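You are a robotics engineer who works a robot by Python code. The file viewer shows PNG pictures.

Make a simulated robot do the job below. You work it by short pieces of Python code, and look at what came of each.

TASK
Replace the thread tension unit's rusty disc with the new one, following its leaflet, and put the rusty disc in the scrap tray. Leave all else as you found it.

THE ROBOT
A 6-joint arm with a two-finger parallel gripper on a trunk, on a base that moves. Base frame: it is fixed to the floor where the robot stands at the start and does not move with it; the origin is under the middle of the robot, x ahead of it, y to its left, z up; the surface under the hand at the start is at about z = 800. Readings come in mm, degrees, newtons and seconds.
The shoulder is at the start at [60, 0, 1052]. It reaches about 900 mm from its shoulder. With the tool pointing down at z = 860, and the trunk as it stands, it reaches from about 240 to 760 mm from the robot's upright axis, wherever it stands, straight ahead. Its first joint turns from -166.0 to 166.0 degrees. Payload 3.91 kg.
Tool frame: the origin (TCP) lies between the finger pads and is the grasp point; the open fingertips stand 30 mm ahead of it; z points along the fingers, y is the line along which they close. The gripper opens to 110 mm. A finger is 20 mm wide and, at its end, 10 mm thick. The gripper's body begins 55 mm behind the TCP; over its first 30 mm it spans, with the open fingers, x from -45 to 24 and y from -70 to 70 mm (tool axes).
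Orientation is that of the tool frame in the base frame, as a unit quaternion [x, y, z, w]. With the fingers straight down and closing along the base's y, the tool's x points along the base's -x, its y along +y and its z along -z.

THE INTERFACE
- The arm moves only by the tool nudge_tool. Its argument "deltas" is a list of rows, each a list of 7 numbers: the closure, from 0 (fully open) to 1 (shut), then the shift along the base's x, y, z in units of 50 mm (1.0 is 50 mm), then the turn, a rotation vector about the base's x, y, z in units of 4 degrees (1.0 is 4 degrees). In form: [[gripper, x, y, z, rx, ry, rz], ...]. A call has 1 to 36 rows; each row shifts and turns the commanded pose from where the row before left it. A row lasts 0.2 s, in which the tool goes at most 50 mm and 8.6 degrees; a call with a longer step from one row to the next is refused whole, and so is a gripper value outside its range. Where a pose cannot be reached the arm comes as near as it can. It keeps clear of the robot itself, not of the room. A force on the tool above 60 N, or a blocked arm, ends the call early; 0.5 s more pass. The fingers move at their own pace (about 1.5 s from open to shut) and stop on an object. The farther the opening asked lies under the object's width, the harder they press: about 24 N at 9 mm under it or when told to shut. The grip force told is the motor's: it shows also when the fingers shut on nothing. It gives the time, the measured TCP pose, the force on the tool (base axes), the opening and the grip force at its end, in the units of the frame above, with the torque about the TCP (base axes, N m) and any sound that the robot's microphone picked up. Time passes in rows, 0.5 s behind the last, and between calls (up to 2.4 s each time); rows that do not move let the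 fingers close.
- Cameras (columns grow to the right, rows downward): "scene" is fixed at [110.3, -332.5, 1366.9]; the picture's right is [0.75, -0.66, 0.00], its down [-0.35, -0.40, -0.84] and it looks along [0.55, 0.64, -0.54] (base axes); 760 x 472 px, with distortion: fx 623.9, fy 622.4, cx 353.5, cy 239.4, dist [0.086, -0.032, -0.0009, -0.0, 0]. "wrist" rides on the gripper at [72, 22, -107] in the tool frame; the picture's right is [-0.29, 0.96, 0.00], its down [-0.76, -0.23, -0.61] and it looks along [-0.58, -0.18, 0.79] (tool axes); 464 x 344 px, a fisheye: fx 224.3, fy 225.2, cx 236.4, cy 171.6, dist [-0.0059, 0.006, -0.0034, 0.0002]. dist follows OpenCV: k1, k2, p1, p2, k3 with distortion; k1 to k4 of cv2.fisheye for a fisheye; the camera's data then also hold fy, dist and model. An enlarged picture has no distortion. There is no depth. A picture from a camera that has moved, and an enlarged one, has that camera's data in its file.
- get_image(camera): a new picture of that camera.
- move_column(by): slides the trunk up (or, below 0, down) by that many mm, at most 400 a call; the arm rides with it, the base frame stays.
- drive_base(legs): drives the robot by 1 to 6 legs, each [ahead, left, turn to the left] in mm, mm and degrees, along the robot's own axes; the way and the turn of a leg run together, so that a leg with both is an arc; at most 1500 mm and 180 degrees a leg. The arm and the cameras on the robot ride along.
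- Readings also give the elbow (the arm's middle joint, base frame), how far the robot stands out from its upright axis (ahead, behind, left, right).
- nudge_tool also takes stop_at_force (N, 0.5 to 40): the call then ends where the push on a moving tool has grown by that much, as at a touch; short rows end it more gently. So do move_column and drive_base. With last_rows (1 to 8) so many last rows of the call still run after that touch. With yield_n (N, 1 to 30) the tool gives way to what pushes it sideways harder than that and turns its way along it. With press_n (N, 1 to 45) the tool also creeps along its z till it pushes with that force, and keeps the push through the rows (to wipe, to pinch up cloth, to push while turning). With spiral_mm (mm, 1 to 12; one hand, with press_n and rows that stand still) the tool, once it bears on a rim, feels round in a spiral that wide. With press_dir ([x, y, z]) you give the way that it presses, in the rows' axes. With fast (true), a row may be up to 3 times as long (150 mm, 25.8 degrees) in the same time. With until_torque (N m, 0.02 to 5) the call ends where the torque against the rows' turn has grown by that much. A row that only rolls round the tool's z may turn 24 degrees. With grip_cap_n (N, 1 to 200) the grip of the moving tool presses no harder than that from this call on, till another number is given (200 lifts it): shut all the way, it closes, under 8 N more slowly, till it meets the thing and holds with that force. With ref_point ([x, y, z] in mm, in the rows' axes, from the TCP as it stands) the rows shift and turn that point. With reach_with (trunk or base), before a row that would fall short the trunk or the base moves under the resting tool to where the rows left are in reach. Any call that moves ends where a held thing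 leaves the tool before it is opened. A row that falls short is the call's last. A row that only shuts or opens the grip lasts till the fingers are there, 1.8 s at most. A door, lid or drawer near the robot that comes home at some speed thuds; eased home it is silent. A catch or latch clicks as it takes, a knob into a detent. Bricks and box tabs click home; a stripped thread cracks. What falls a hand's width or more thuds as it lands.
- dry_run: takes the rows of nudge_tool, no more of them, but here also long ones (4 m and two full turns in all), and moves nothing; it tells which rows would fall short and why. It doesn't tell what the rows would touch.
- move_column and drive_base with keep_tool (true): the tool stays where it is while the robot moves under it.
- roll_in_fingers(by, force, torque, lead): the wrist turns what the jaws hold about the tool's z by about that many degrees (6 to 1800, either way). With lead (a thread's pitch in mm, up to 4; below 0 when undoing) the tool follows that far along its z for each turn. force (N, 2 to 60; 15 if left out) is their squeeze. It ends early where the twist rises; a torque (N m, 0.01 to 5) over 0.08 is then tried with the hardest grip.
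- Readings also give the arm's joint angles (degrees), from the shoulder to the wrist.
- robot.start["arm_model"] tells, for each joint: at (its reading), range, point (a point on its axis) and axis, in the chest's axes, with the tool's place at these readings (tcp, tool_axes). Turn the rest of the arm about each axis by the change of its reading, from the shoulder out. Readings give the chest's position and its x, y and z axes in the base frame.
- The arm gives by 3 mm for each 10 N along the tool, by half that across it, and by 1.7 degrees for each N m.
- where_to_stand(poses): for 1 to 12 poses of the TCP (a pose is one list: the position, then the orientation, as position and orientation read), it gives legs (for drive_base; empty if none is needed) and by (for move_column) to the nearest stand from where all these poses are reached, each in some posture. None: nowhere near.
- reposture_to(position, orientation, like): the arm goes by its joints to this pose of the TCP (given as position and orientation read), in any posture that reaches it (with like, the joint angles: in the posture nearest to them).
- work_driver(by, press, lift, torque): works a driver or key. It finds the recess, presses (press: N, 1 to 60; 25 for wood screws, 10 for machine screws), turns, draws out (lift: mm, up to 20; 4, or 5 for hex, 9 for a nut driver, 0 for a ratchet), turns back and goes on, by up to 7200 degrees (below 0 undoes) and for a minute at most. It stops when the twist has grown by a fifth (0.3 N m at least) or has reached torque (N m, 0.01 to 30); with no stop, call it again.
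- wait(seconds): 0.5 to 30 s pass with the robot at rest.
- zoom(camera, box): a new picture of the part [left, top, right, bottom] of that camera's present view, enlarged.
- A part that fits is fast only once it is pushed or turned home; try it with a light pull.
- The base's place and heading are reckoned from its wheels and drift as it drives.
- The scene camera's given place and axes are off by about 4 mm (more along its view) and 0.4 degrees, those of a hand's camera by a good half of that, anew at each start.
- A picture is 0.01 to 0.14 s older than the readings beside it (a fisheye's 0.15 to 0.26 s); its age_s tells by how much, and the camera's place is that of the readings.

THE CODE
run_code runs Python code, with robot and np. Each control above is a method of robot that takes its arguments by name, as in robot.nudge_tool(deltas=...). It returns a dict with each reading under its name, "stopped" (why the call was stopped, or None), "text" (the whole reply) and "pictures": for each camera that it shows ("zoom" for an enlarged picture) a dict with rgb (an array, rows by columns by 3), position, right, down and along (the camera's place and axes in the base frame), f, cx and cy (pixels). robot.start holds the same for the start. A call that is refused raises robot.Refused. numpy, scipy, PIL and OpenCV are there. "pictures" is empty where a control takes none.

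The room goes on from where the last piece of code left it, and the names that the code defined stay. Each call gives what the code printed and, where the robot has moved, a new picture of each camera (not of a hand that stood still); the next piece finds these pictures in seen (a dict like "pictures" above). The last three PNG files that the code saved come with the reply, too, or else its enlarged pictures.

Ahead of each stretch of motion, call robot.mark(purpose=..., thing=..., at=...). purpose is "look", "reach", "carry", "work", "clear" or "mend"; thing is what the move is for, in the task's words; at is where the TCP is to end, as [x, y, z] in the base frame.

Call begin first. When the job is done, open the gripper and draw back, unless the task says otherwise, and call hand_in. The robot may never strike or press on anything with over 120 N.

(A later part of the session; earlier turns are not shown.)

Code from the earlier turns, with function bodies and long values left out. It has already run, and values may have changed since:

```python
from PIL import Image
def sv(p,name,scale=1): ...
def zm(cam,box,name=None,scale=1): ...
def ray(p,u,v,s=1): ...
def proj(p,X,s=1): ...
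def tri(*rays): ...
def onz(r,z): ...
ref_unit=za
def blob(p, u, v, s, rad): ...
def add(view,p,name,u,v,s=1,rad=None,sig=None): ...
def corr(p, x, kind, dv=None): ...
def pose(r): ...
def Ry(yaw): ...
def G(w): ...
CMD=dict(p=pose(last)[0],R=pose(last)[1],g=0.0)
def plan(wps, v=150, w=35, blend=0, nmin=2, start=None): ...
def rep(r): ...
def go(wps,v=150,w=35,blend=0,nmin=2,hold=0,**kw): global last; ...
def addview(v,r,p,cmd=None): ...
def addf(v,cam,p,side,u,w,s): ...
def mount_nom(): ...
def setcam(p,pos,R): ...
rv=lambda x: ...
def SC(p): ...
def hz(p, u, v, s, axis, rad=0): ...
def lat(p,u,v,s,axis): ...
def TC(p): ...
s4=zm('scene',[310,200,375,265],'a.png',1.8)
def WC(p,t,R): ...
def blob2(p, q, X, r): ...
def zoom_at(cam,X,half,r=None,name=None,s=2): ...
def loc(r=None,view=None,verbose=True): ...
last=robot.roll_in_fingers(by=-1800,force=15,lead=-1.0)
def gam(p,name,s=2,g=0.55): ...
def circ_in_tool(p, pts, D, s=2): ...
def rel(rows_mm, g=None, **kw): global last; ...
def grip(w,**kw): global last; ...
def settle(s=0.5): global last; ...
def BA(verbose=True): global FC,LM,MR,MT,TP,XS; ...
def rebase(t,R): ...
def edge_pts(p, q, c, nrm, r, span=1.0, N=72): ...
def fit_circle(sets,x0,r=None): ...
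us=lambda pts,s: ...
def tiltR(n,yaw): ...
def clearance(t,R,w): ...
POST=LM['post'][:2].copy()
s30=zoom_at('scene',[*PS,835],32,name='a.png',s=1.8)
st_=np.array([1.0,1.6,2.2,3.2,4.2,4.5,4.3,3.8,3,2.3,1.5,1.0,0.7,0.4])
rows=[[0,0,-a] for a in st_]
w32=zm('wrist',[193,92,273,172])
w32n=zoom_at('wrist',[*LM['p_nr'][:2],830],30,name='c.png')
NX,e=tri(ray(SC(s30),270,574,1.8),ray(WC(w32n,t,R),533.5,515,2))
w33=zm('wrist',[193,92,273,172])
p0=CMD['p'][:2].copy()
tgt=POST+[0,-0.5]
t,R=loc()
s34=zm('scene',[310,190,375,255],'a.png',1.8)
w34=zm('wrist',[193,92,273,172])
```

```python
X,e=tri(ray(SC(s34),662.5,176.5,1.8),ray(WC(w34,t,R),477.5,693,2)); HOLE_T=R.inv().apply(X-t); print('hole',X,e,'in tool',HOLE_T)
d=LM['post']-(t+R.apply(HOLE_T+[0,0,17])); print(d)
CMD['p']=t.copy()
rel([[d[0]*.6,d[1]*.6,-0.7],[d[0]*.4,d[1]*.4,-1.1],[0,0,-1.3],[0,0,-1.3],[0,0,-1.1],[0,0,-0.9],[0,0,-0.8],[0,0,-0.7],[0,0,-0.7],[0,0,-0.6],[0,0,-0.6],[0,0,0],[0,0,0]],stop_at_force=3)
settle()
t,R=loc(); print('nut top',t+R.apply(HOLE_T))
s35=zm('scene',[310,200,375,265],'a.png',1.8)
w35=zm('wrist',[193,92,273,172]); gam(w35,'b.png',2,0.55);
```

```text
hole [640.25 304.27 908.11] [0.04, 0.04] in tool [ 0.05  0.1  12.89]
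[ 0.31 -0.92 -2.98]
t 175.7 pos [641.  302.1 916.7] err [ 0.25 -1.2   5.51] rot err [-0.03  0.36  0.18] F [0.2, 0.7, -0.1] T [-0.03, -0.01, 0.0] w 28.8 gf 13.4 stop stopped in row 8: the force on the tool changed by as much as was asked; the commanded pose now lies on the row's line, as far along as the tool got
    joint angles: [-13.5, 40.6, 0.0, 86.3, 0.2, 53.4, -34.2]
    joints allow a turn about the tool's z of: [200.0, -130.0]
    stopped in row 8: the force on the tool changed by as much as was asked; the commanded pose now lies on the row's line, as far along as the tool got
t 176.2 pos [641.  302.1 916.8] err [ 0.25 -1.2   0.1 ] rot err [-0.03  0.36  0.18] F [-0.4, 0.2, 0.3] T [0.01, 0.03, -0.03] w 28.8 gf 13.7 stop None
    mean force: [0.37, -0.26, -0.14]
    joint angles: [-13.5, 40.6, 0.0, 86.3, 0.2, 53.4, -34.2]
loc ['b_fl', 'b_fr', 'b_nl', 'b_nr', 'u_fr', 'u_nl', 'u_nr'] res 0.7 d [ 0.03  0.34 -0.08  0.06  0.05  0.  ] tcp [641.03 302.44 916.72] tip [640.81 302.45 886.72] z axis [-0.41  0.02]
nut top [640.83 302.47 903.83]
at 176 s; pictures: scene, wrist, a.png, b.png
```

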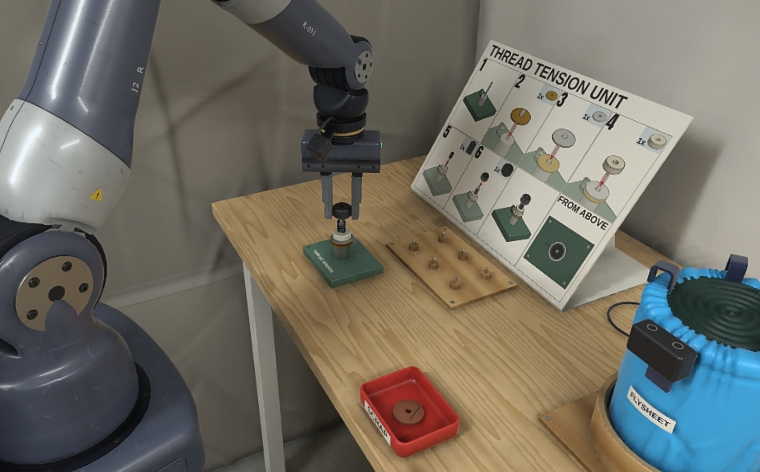

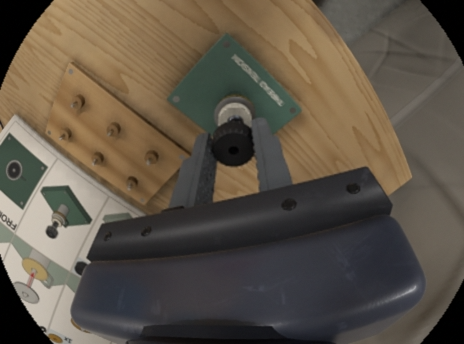

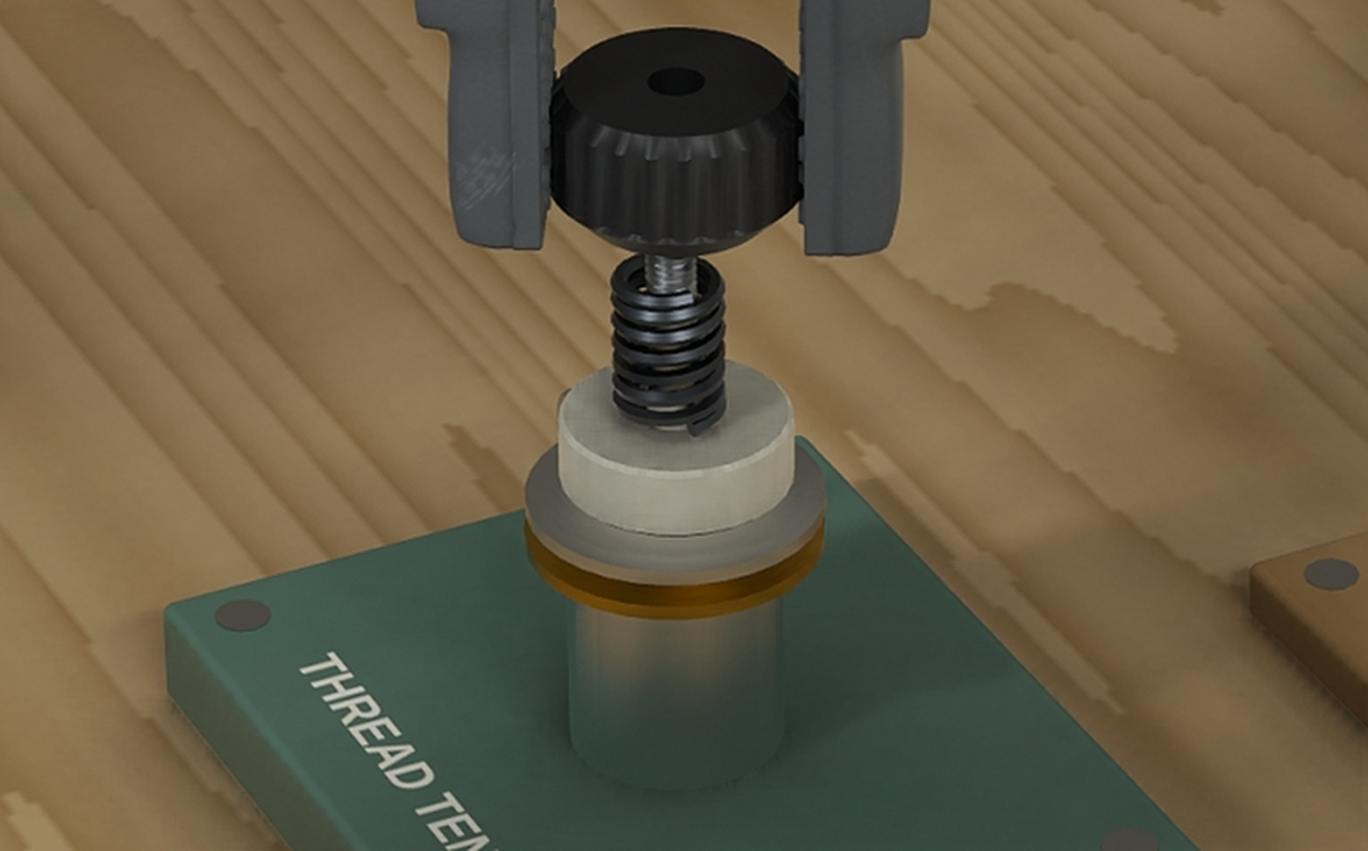

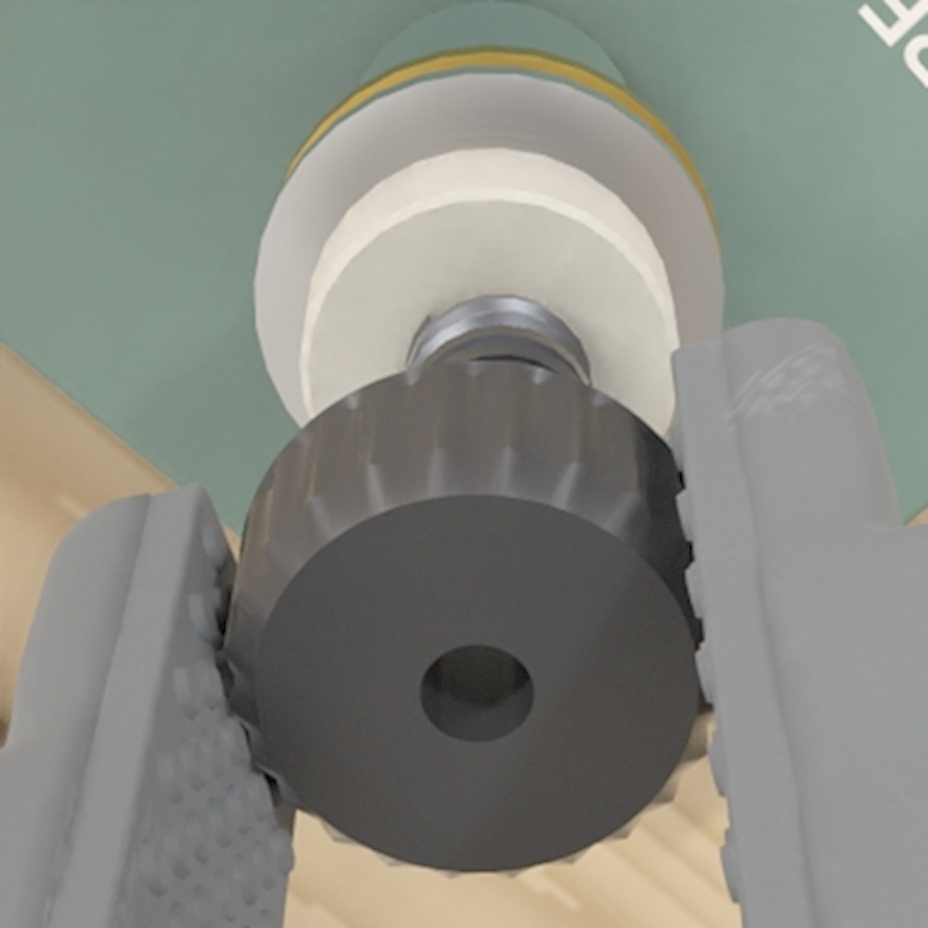

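```python
CMD['p']=t.copy()
rel([[-0.15,0.4,0],[-0.05,0.2,-0.4],[0,0,-0.7],[0,0,-0.8],[0,0,-0.8],[0,0,-0.7],[0,0,-0.6],[0,0,-0.6],[0,0,-0.5],[0,0,0],[0,0,0]],stop_at_force=4)
settle()
t,R=loc(); print('nut top',t+R.apply(HOLE_T))
s36=zm('scene',[310,200,375,265],'a.png',1.8)
w36=zm('wrist',[193,92,273,172]); gam(w36,'b.png',2,0.55);
```

```text
t 178.5 pos [639.7 303.6 912.4] err [-1.13  0.56  0.78] rot err [0.07 0.41 0.13] F [1.9, 1.6, 1.2] T [-0.01, -0.05, 0.02] w 28.8 gf 13.8 stop None
    mean force: [2.01, 2.13, 1.02]
    joint angles: [-13.6, 41.0, 0.0, 86.5, 0.2, 52.7, -34.1]
    joints allow a turn about the tool's z of: [200.0, -130.0]
t 179.0 pos [639.7 303.6 912.4] err [-1.13  0.56  0.78] rot err [0.07 0.41 0.13] F [1.7, 1.6, 1.6] T [0.02, 0.01, 0.03] w 28.8 gf 13.8 stop None
    mean force: [2.04, 2.43, 1.25]
    joint angles: [-13.6, 41.0, 0.0, 86.5, 0.2, 52.7, -34.1]
loc ['b_fl', 'b_fr', 'b_nl', 'b_nr', 'u_fr', 'u_nl', 'u_nr'] res 1.0 d [ 0.96 -0.23  0.07 -0.   -0.06  0.06] tcp [640.66 303.37 912.47] tip [640.48 303.41 882.47] z axis [-0.34  0.07]
nut top [640.48 303.42 899.58]
at 179 s; pictures: scene, wrist, a.png, b.png
```

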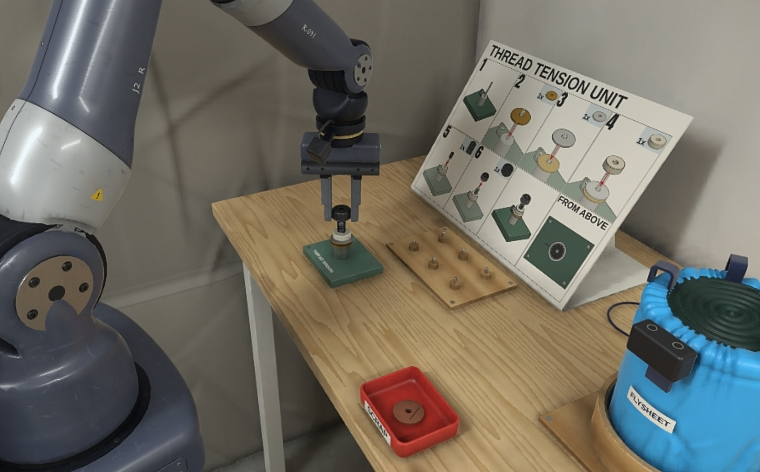

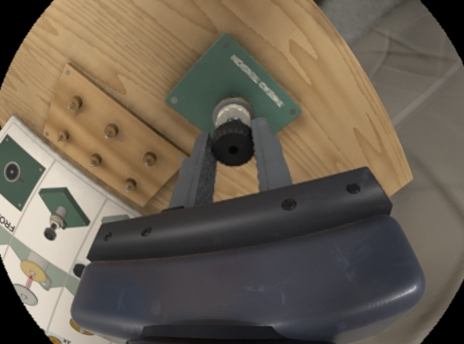

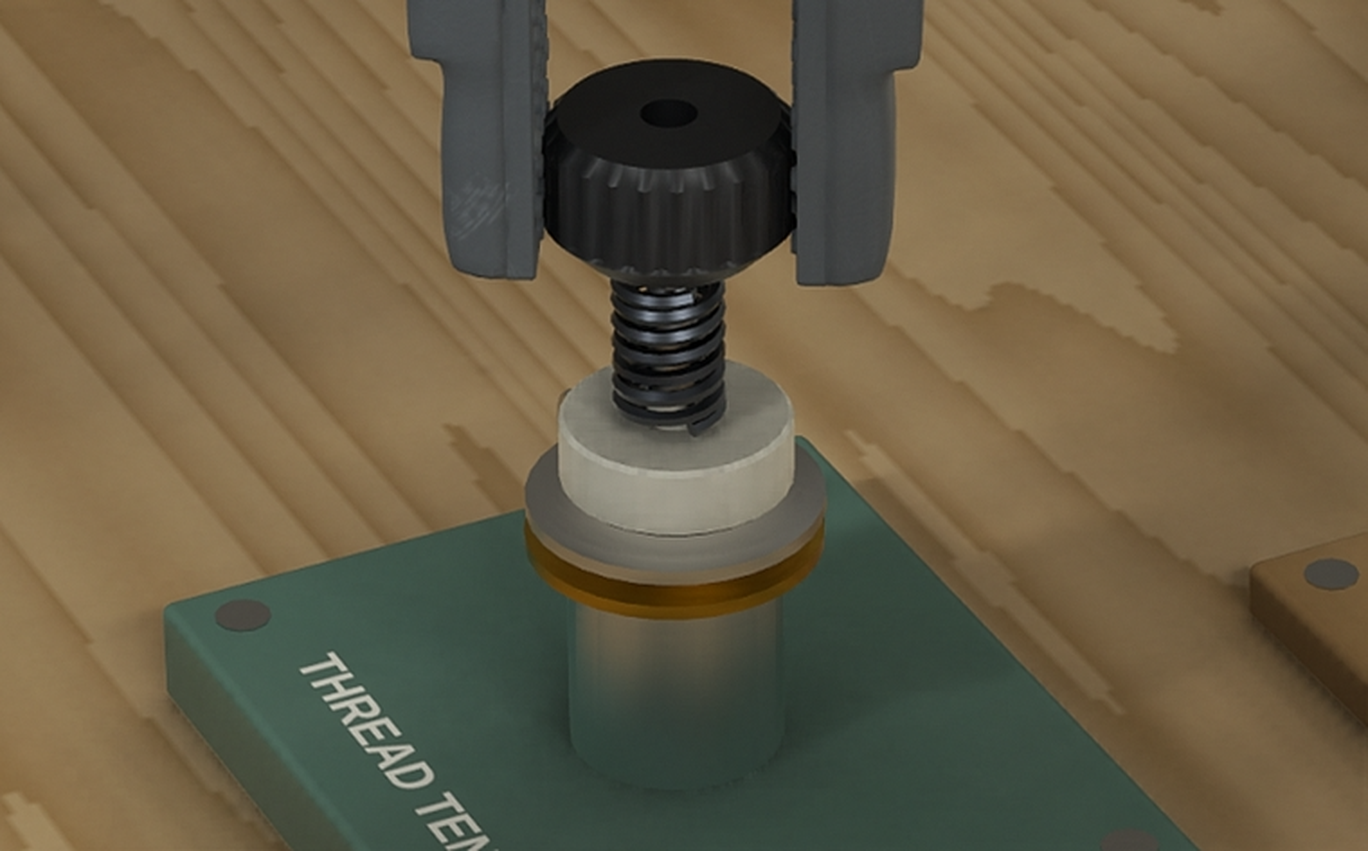

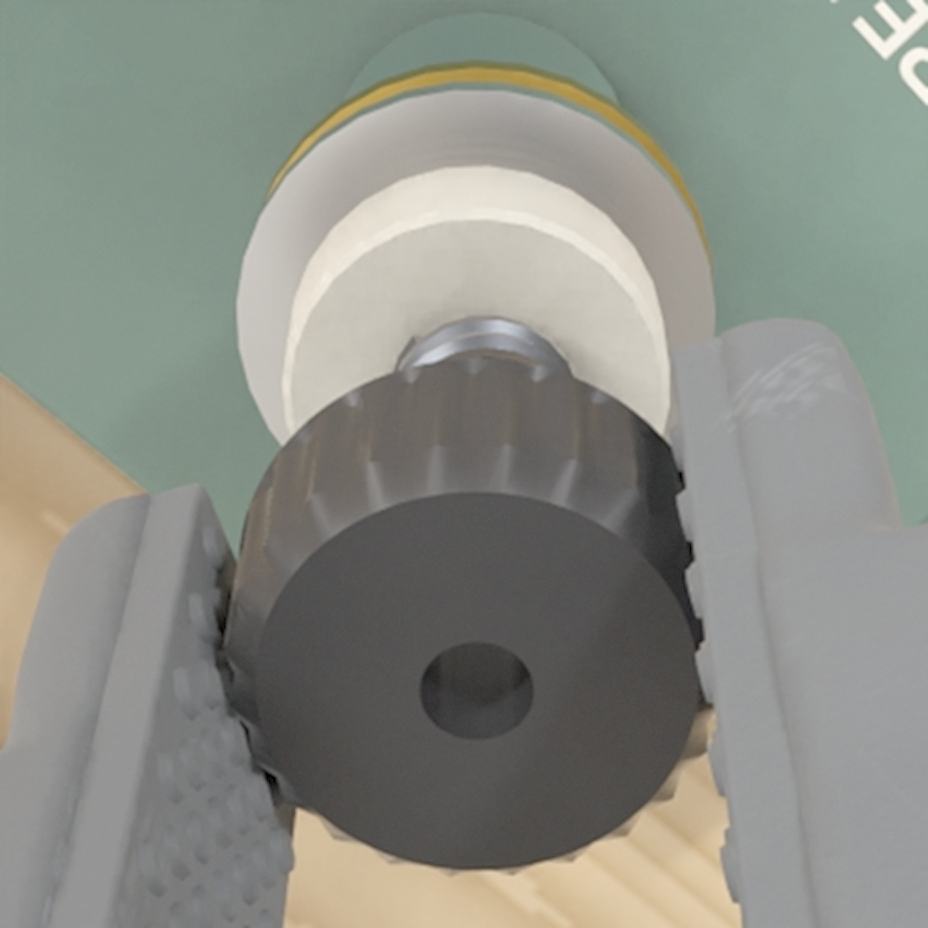

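```python
robot.mark(purpose='work',thing="thread tension unit's nut",at=[*POST,908.5])
last=robot.roll_in_fingers(by=1620,force=15,lead=1.0); print(last['text'])
s37=zm('scene',[310,200,375,265],'a.png',1.8)
def nut_top_row(p):
    g=p['rgb'].astype(float).mean(2)[30:75,364:380].mean(1); hi=np.median(g[:8]); lo=np.median(g[30:35]); m=(hi+lo)/2
    i=np.argmax(g<m); return 30+i-1+(g[i-1]-m)/(g[i-1]-g[i])
print([round(nut_top_row(p),2) for p in (ref_unit,s4,s37)])
Image.fromarray(np.hstack([ref_unit['rgb'][20:400,260:490],s37['rgb'][20:400,260:490]])).resize((1150,950),Image.LANCZOS).save('b.png')
```

```text
time: 244.3
position: [641.4, 302.7, 909.7]
orientation: [-0.11, 0.994, -0.001, -0.011]
wrist_force: [-0.3, 1.2, -0.2]
mean force: [-0.25, 0.21, -0.76]
wrist_torque: [0.0, -0.02, 0.0]
gripper_width: 44.7
grip_force: 0.1
joint angles: [-13.7, 41.8, 0.0, 85.8, 0.0, 53.6, 0.7]
elbow: [401.5, 244.4, 1344.5]
trunk travel left (down, up): [-492.0, 98.0]
robot x, y, heading: [127.9, 197.1, -0.4]
stands out: [568.0, 296.0, 296.0, 296.0]
chest position: [129.5, 197.6, 1052.6]
chest axes: [[1.0, -0.0064, -0.0008], [0.0064, 1.0, -0.0007], [0.0009, 0.0007, 1.0]]
fingers rolled: 1476.0
strokes: 12
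stopped: it turns too hard, or the strokes slip, at about 0.33 N m
[np.float64(48.78), np.float64(44.66), np.float64(48.89)]
at 244 s; pictures: scene, wrist, a.png, b.png
```

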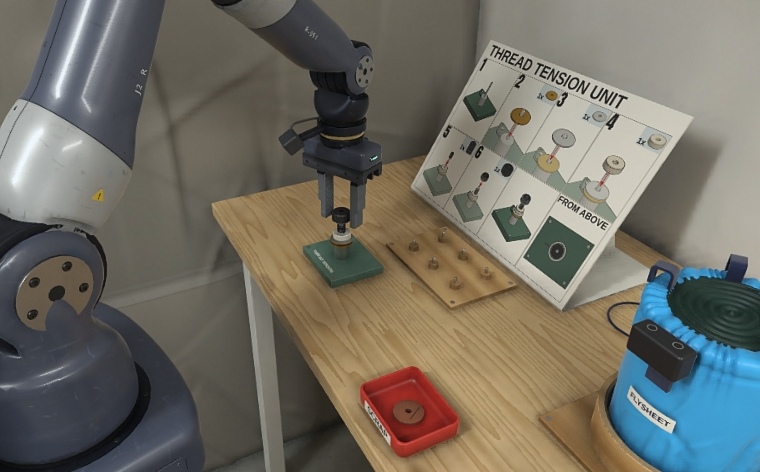

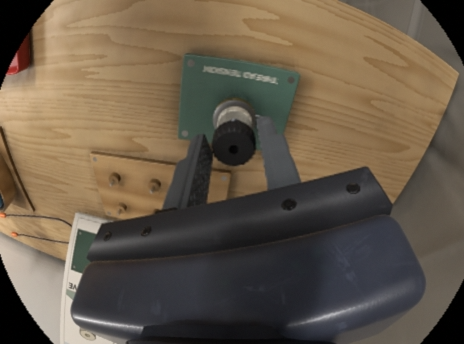

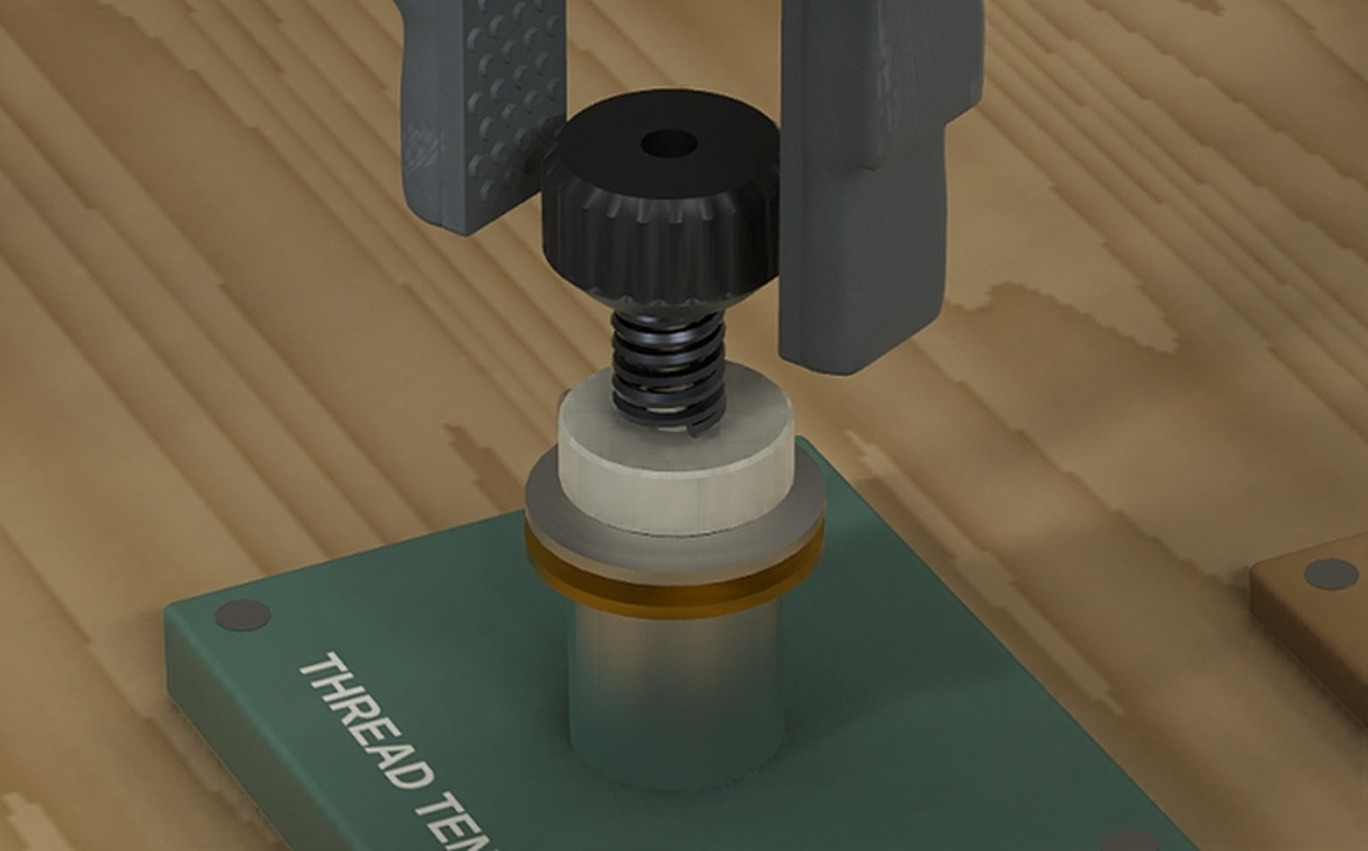

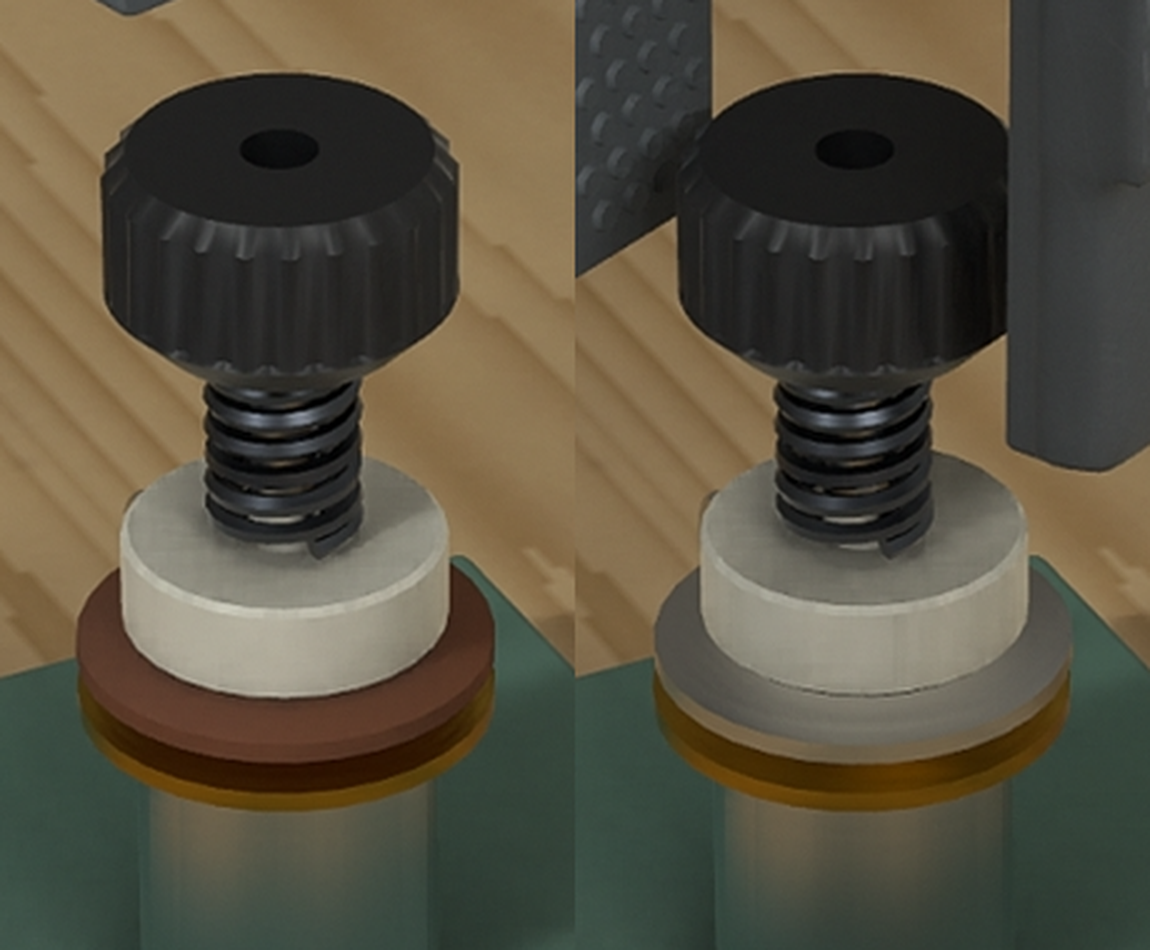

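```python
t,R=pose(last); CMD.update(p=t.copy(),R=R,g=G(45))
robot.mark(purpose='clear',thing="thread tension unit",at=[605,285,1030])
go([([*t[:2],960],None,G(70)),([605,285,1030],None,0.0)],v=130,blend=15,hold=3)
sf=zm('scene',[290,190,400,300],'a.png',1.5)
sf2=zm('scene',[350,360,470,462],'b.png',1.2)
sf3=zm('scene',[385,222,520,310],'c.png',1.2)
```

```text
t 246.6 pos [ 604.2  285.9 1032.1] err [-0.8  0.9  2.1] rot err [-0.33 -0.15  0.  ] F [-0.9, -0.1, 0.8] T [0.0, -0.02, 0.03] w 109.9 gf 0.1 stop None
    mean force: [-0.16, 0.64, -0.07]
    joint angles: [-12.6, 25.6, 0.0, 87.0, -0.3, 68.6, -0.3]
    joints allow a turn about the tool's z of: [170.0, -170.0]
at 247 s; pictures: scene, wrist, a.png, b.png, c.png
```

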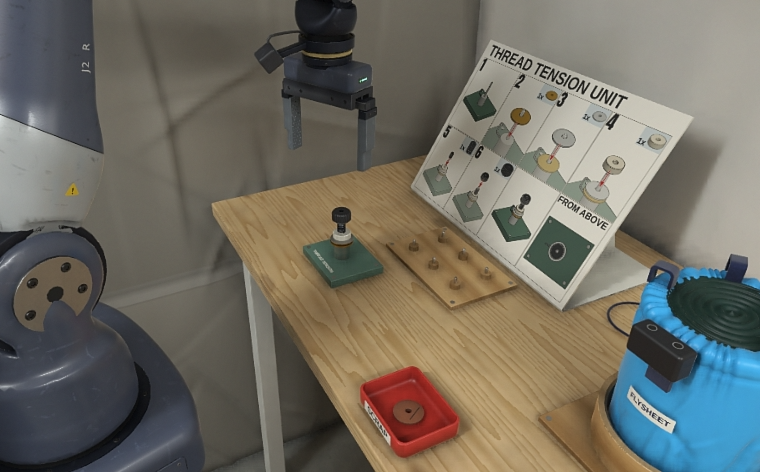

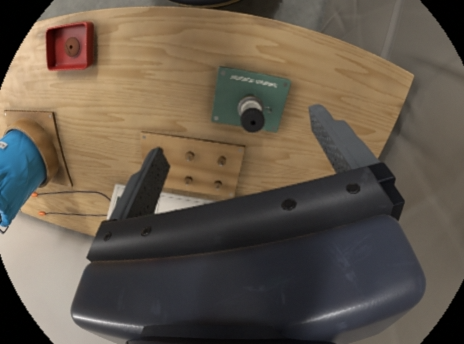

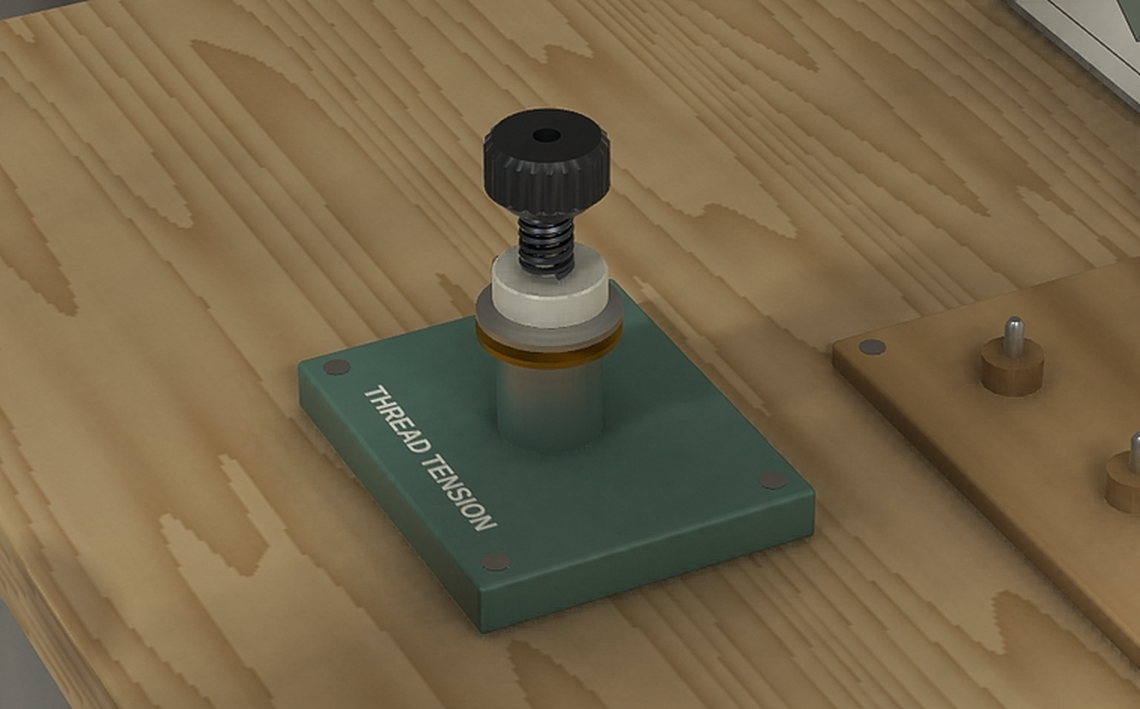

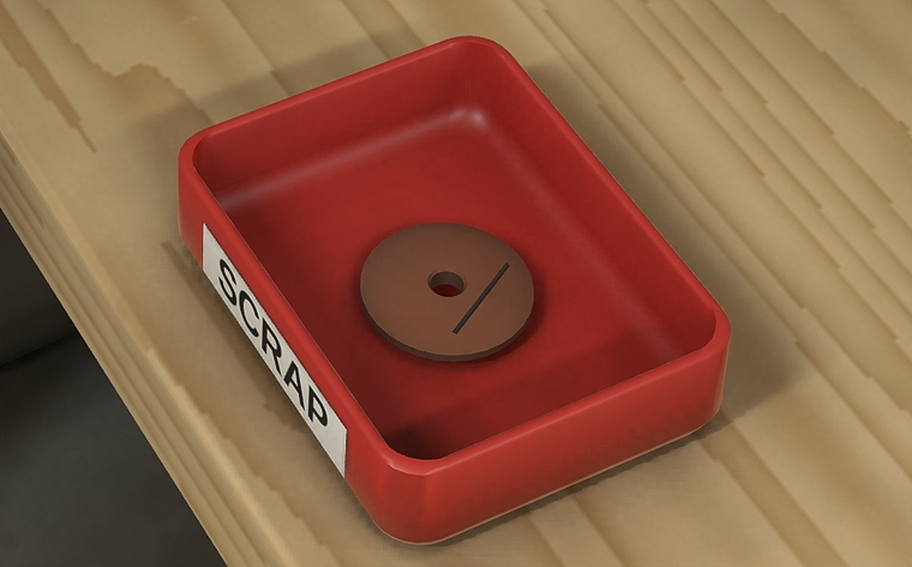

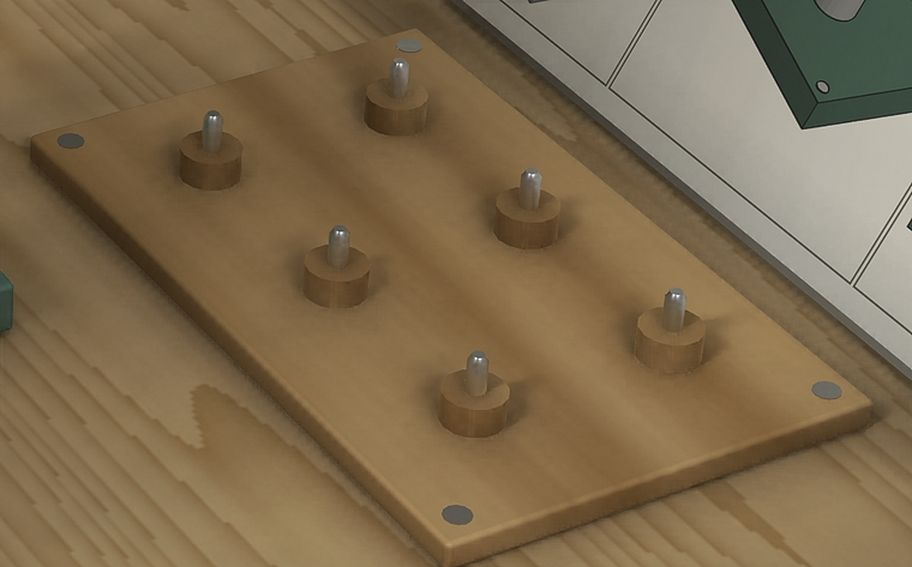

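Request:
hand_in()

```text
Handed in.
```

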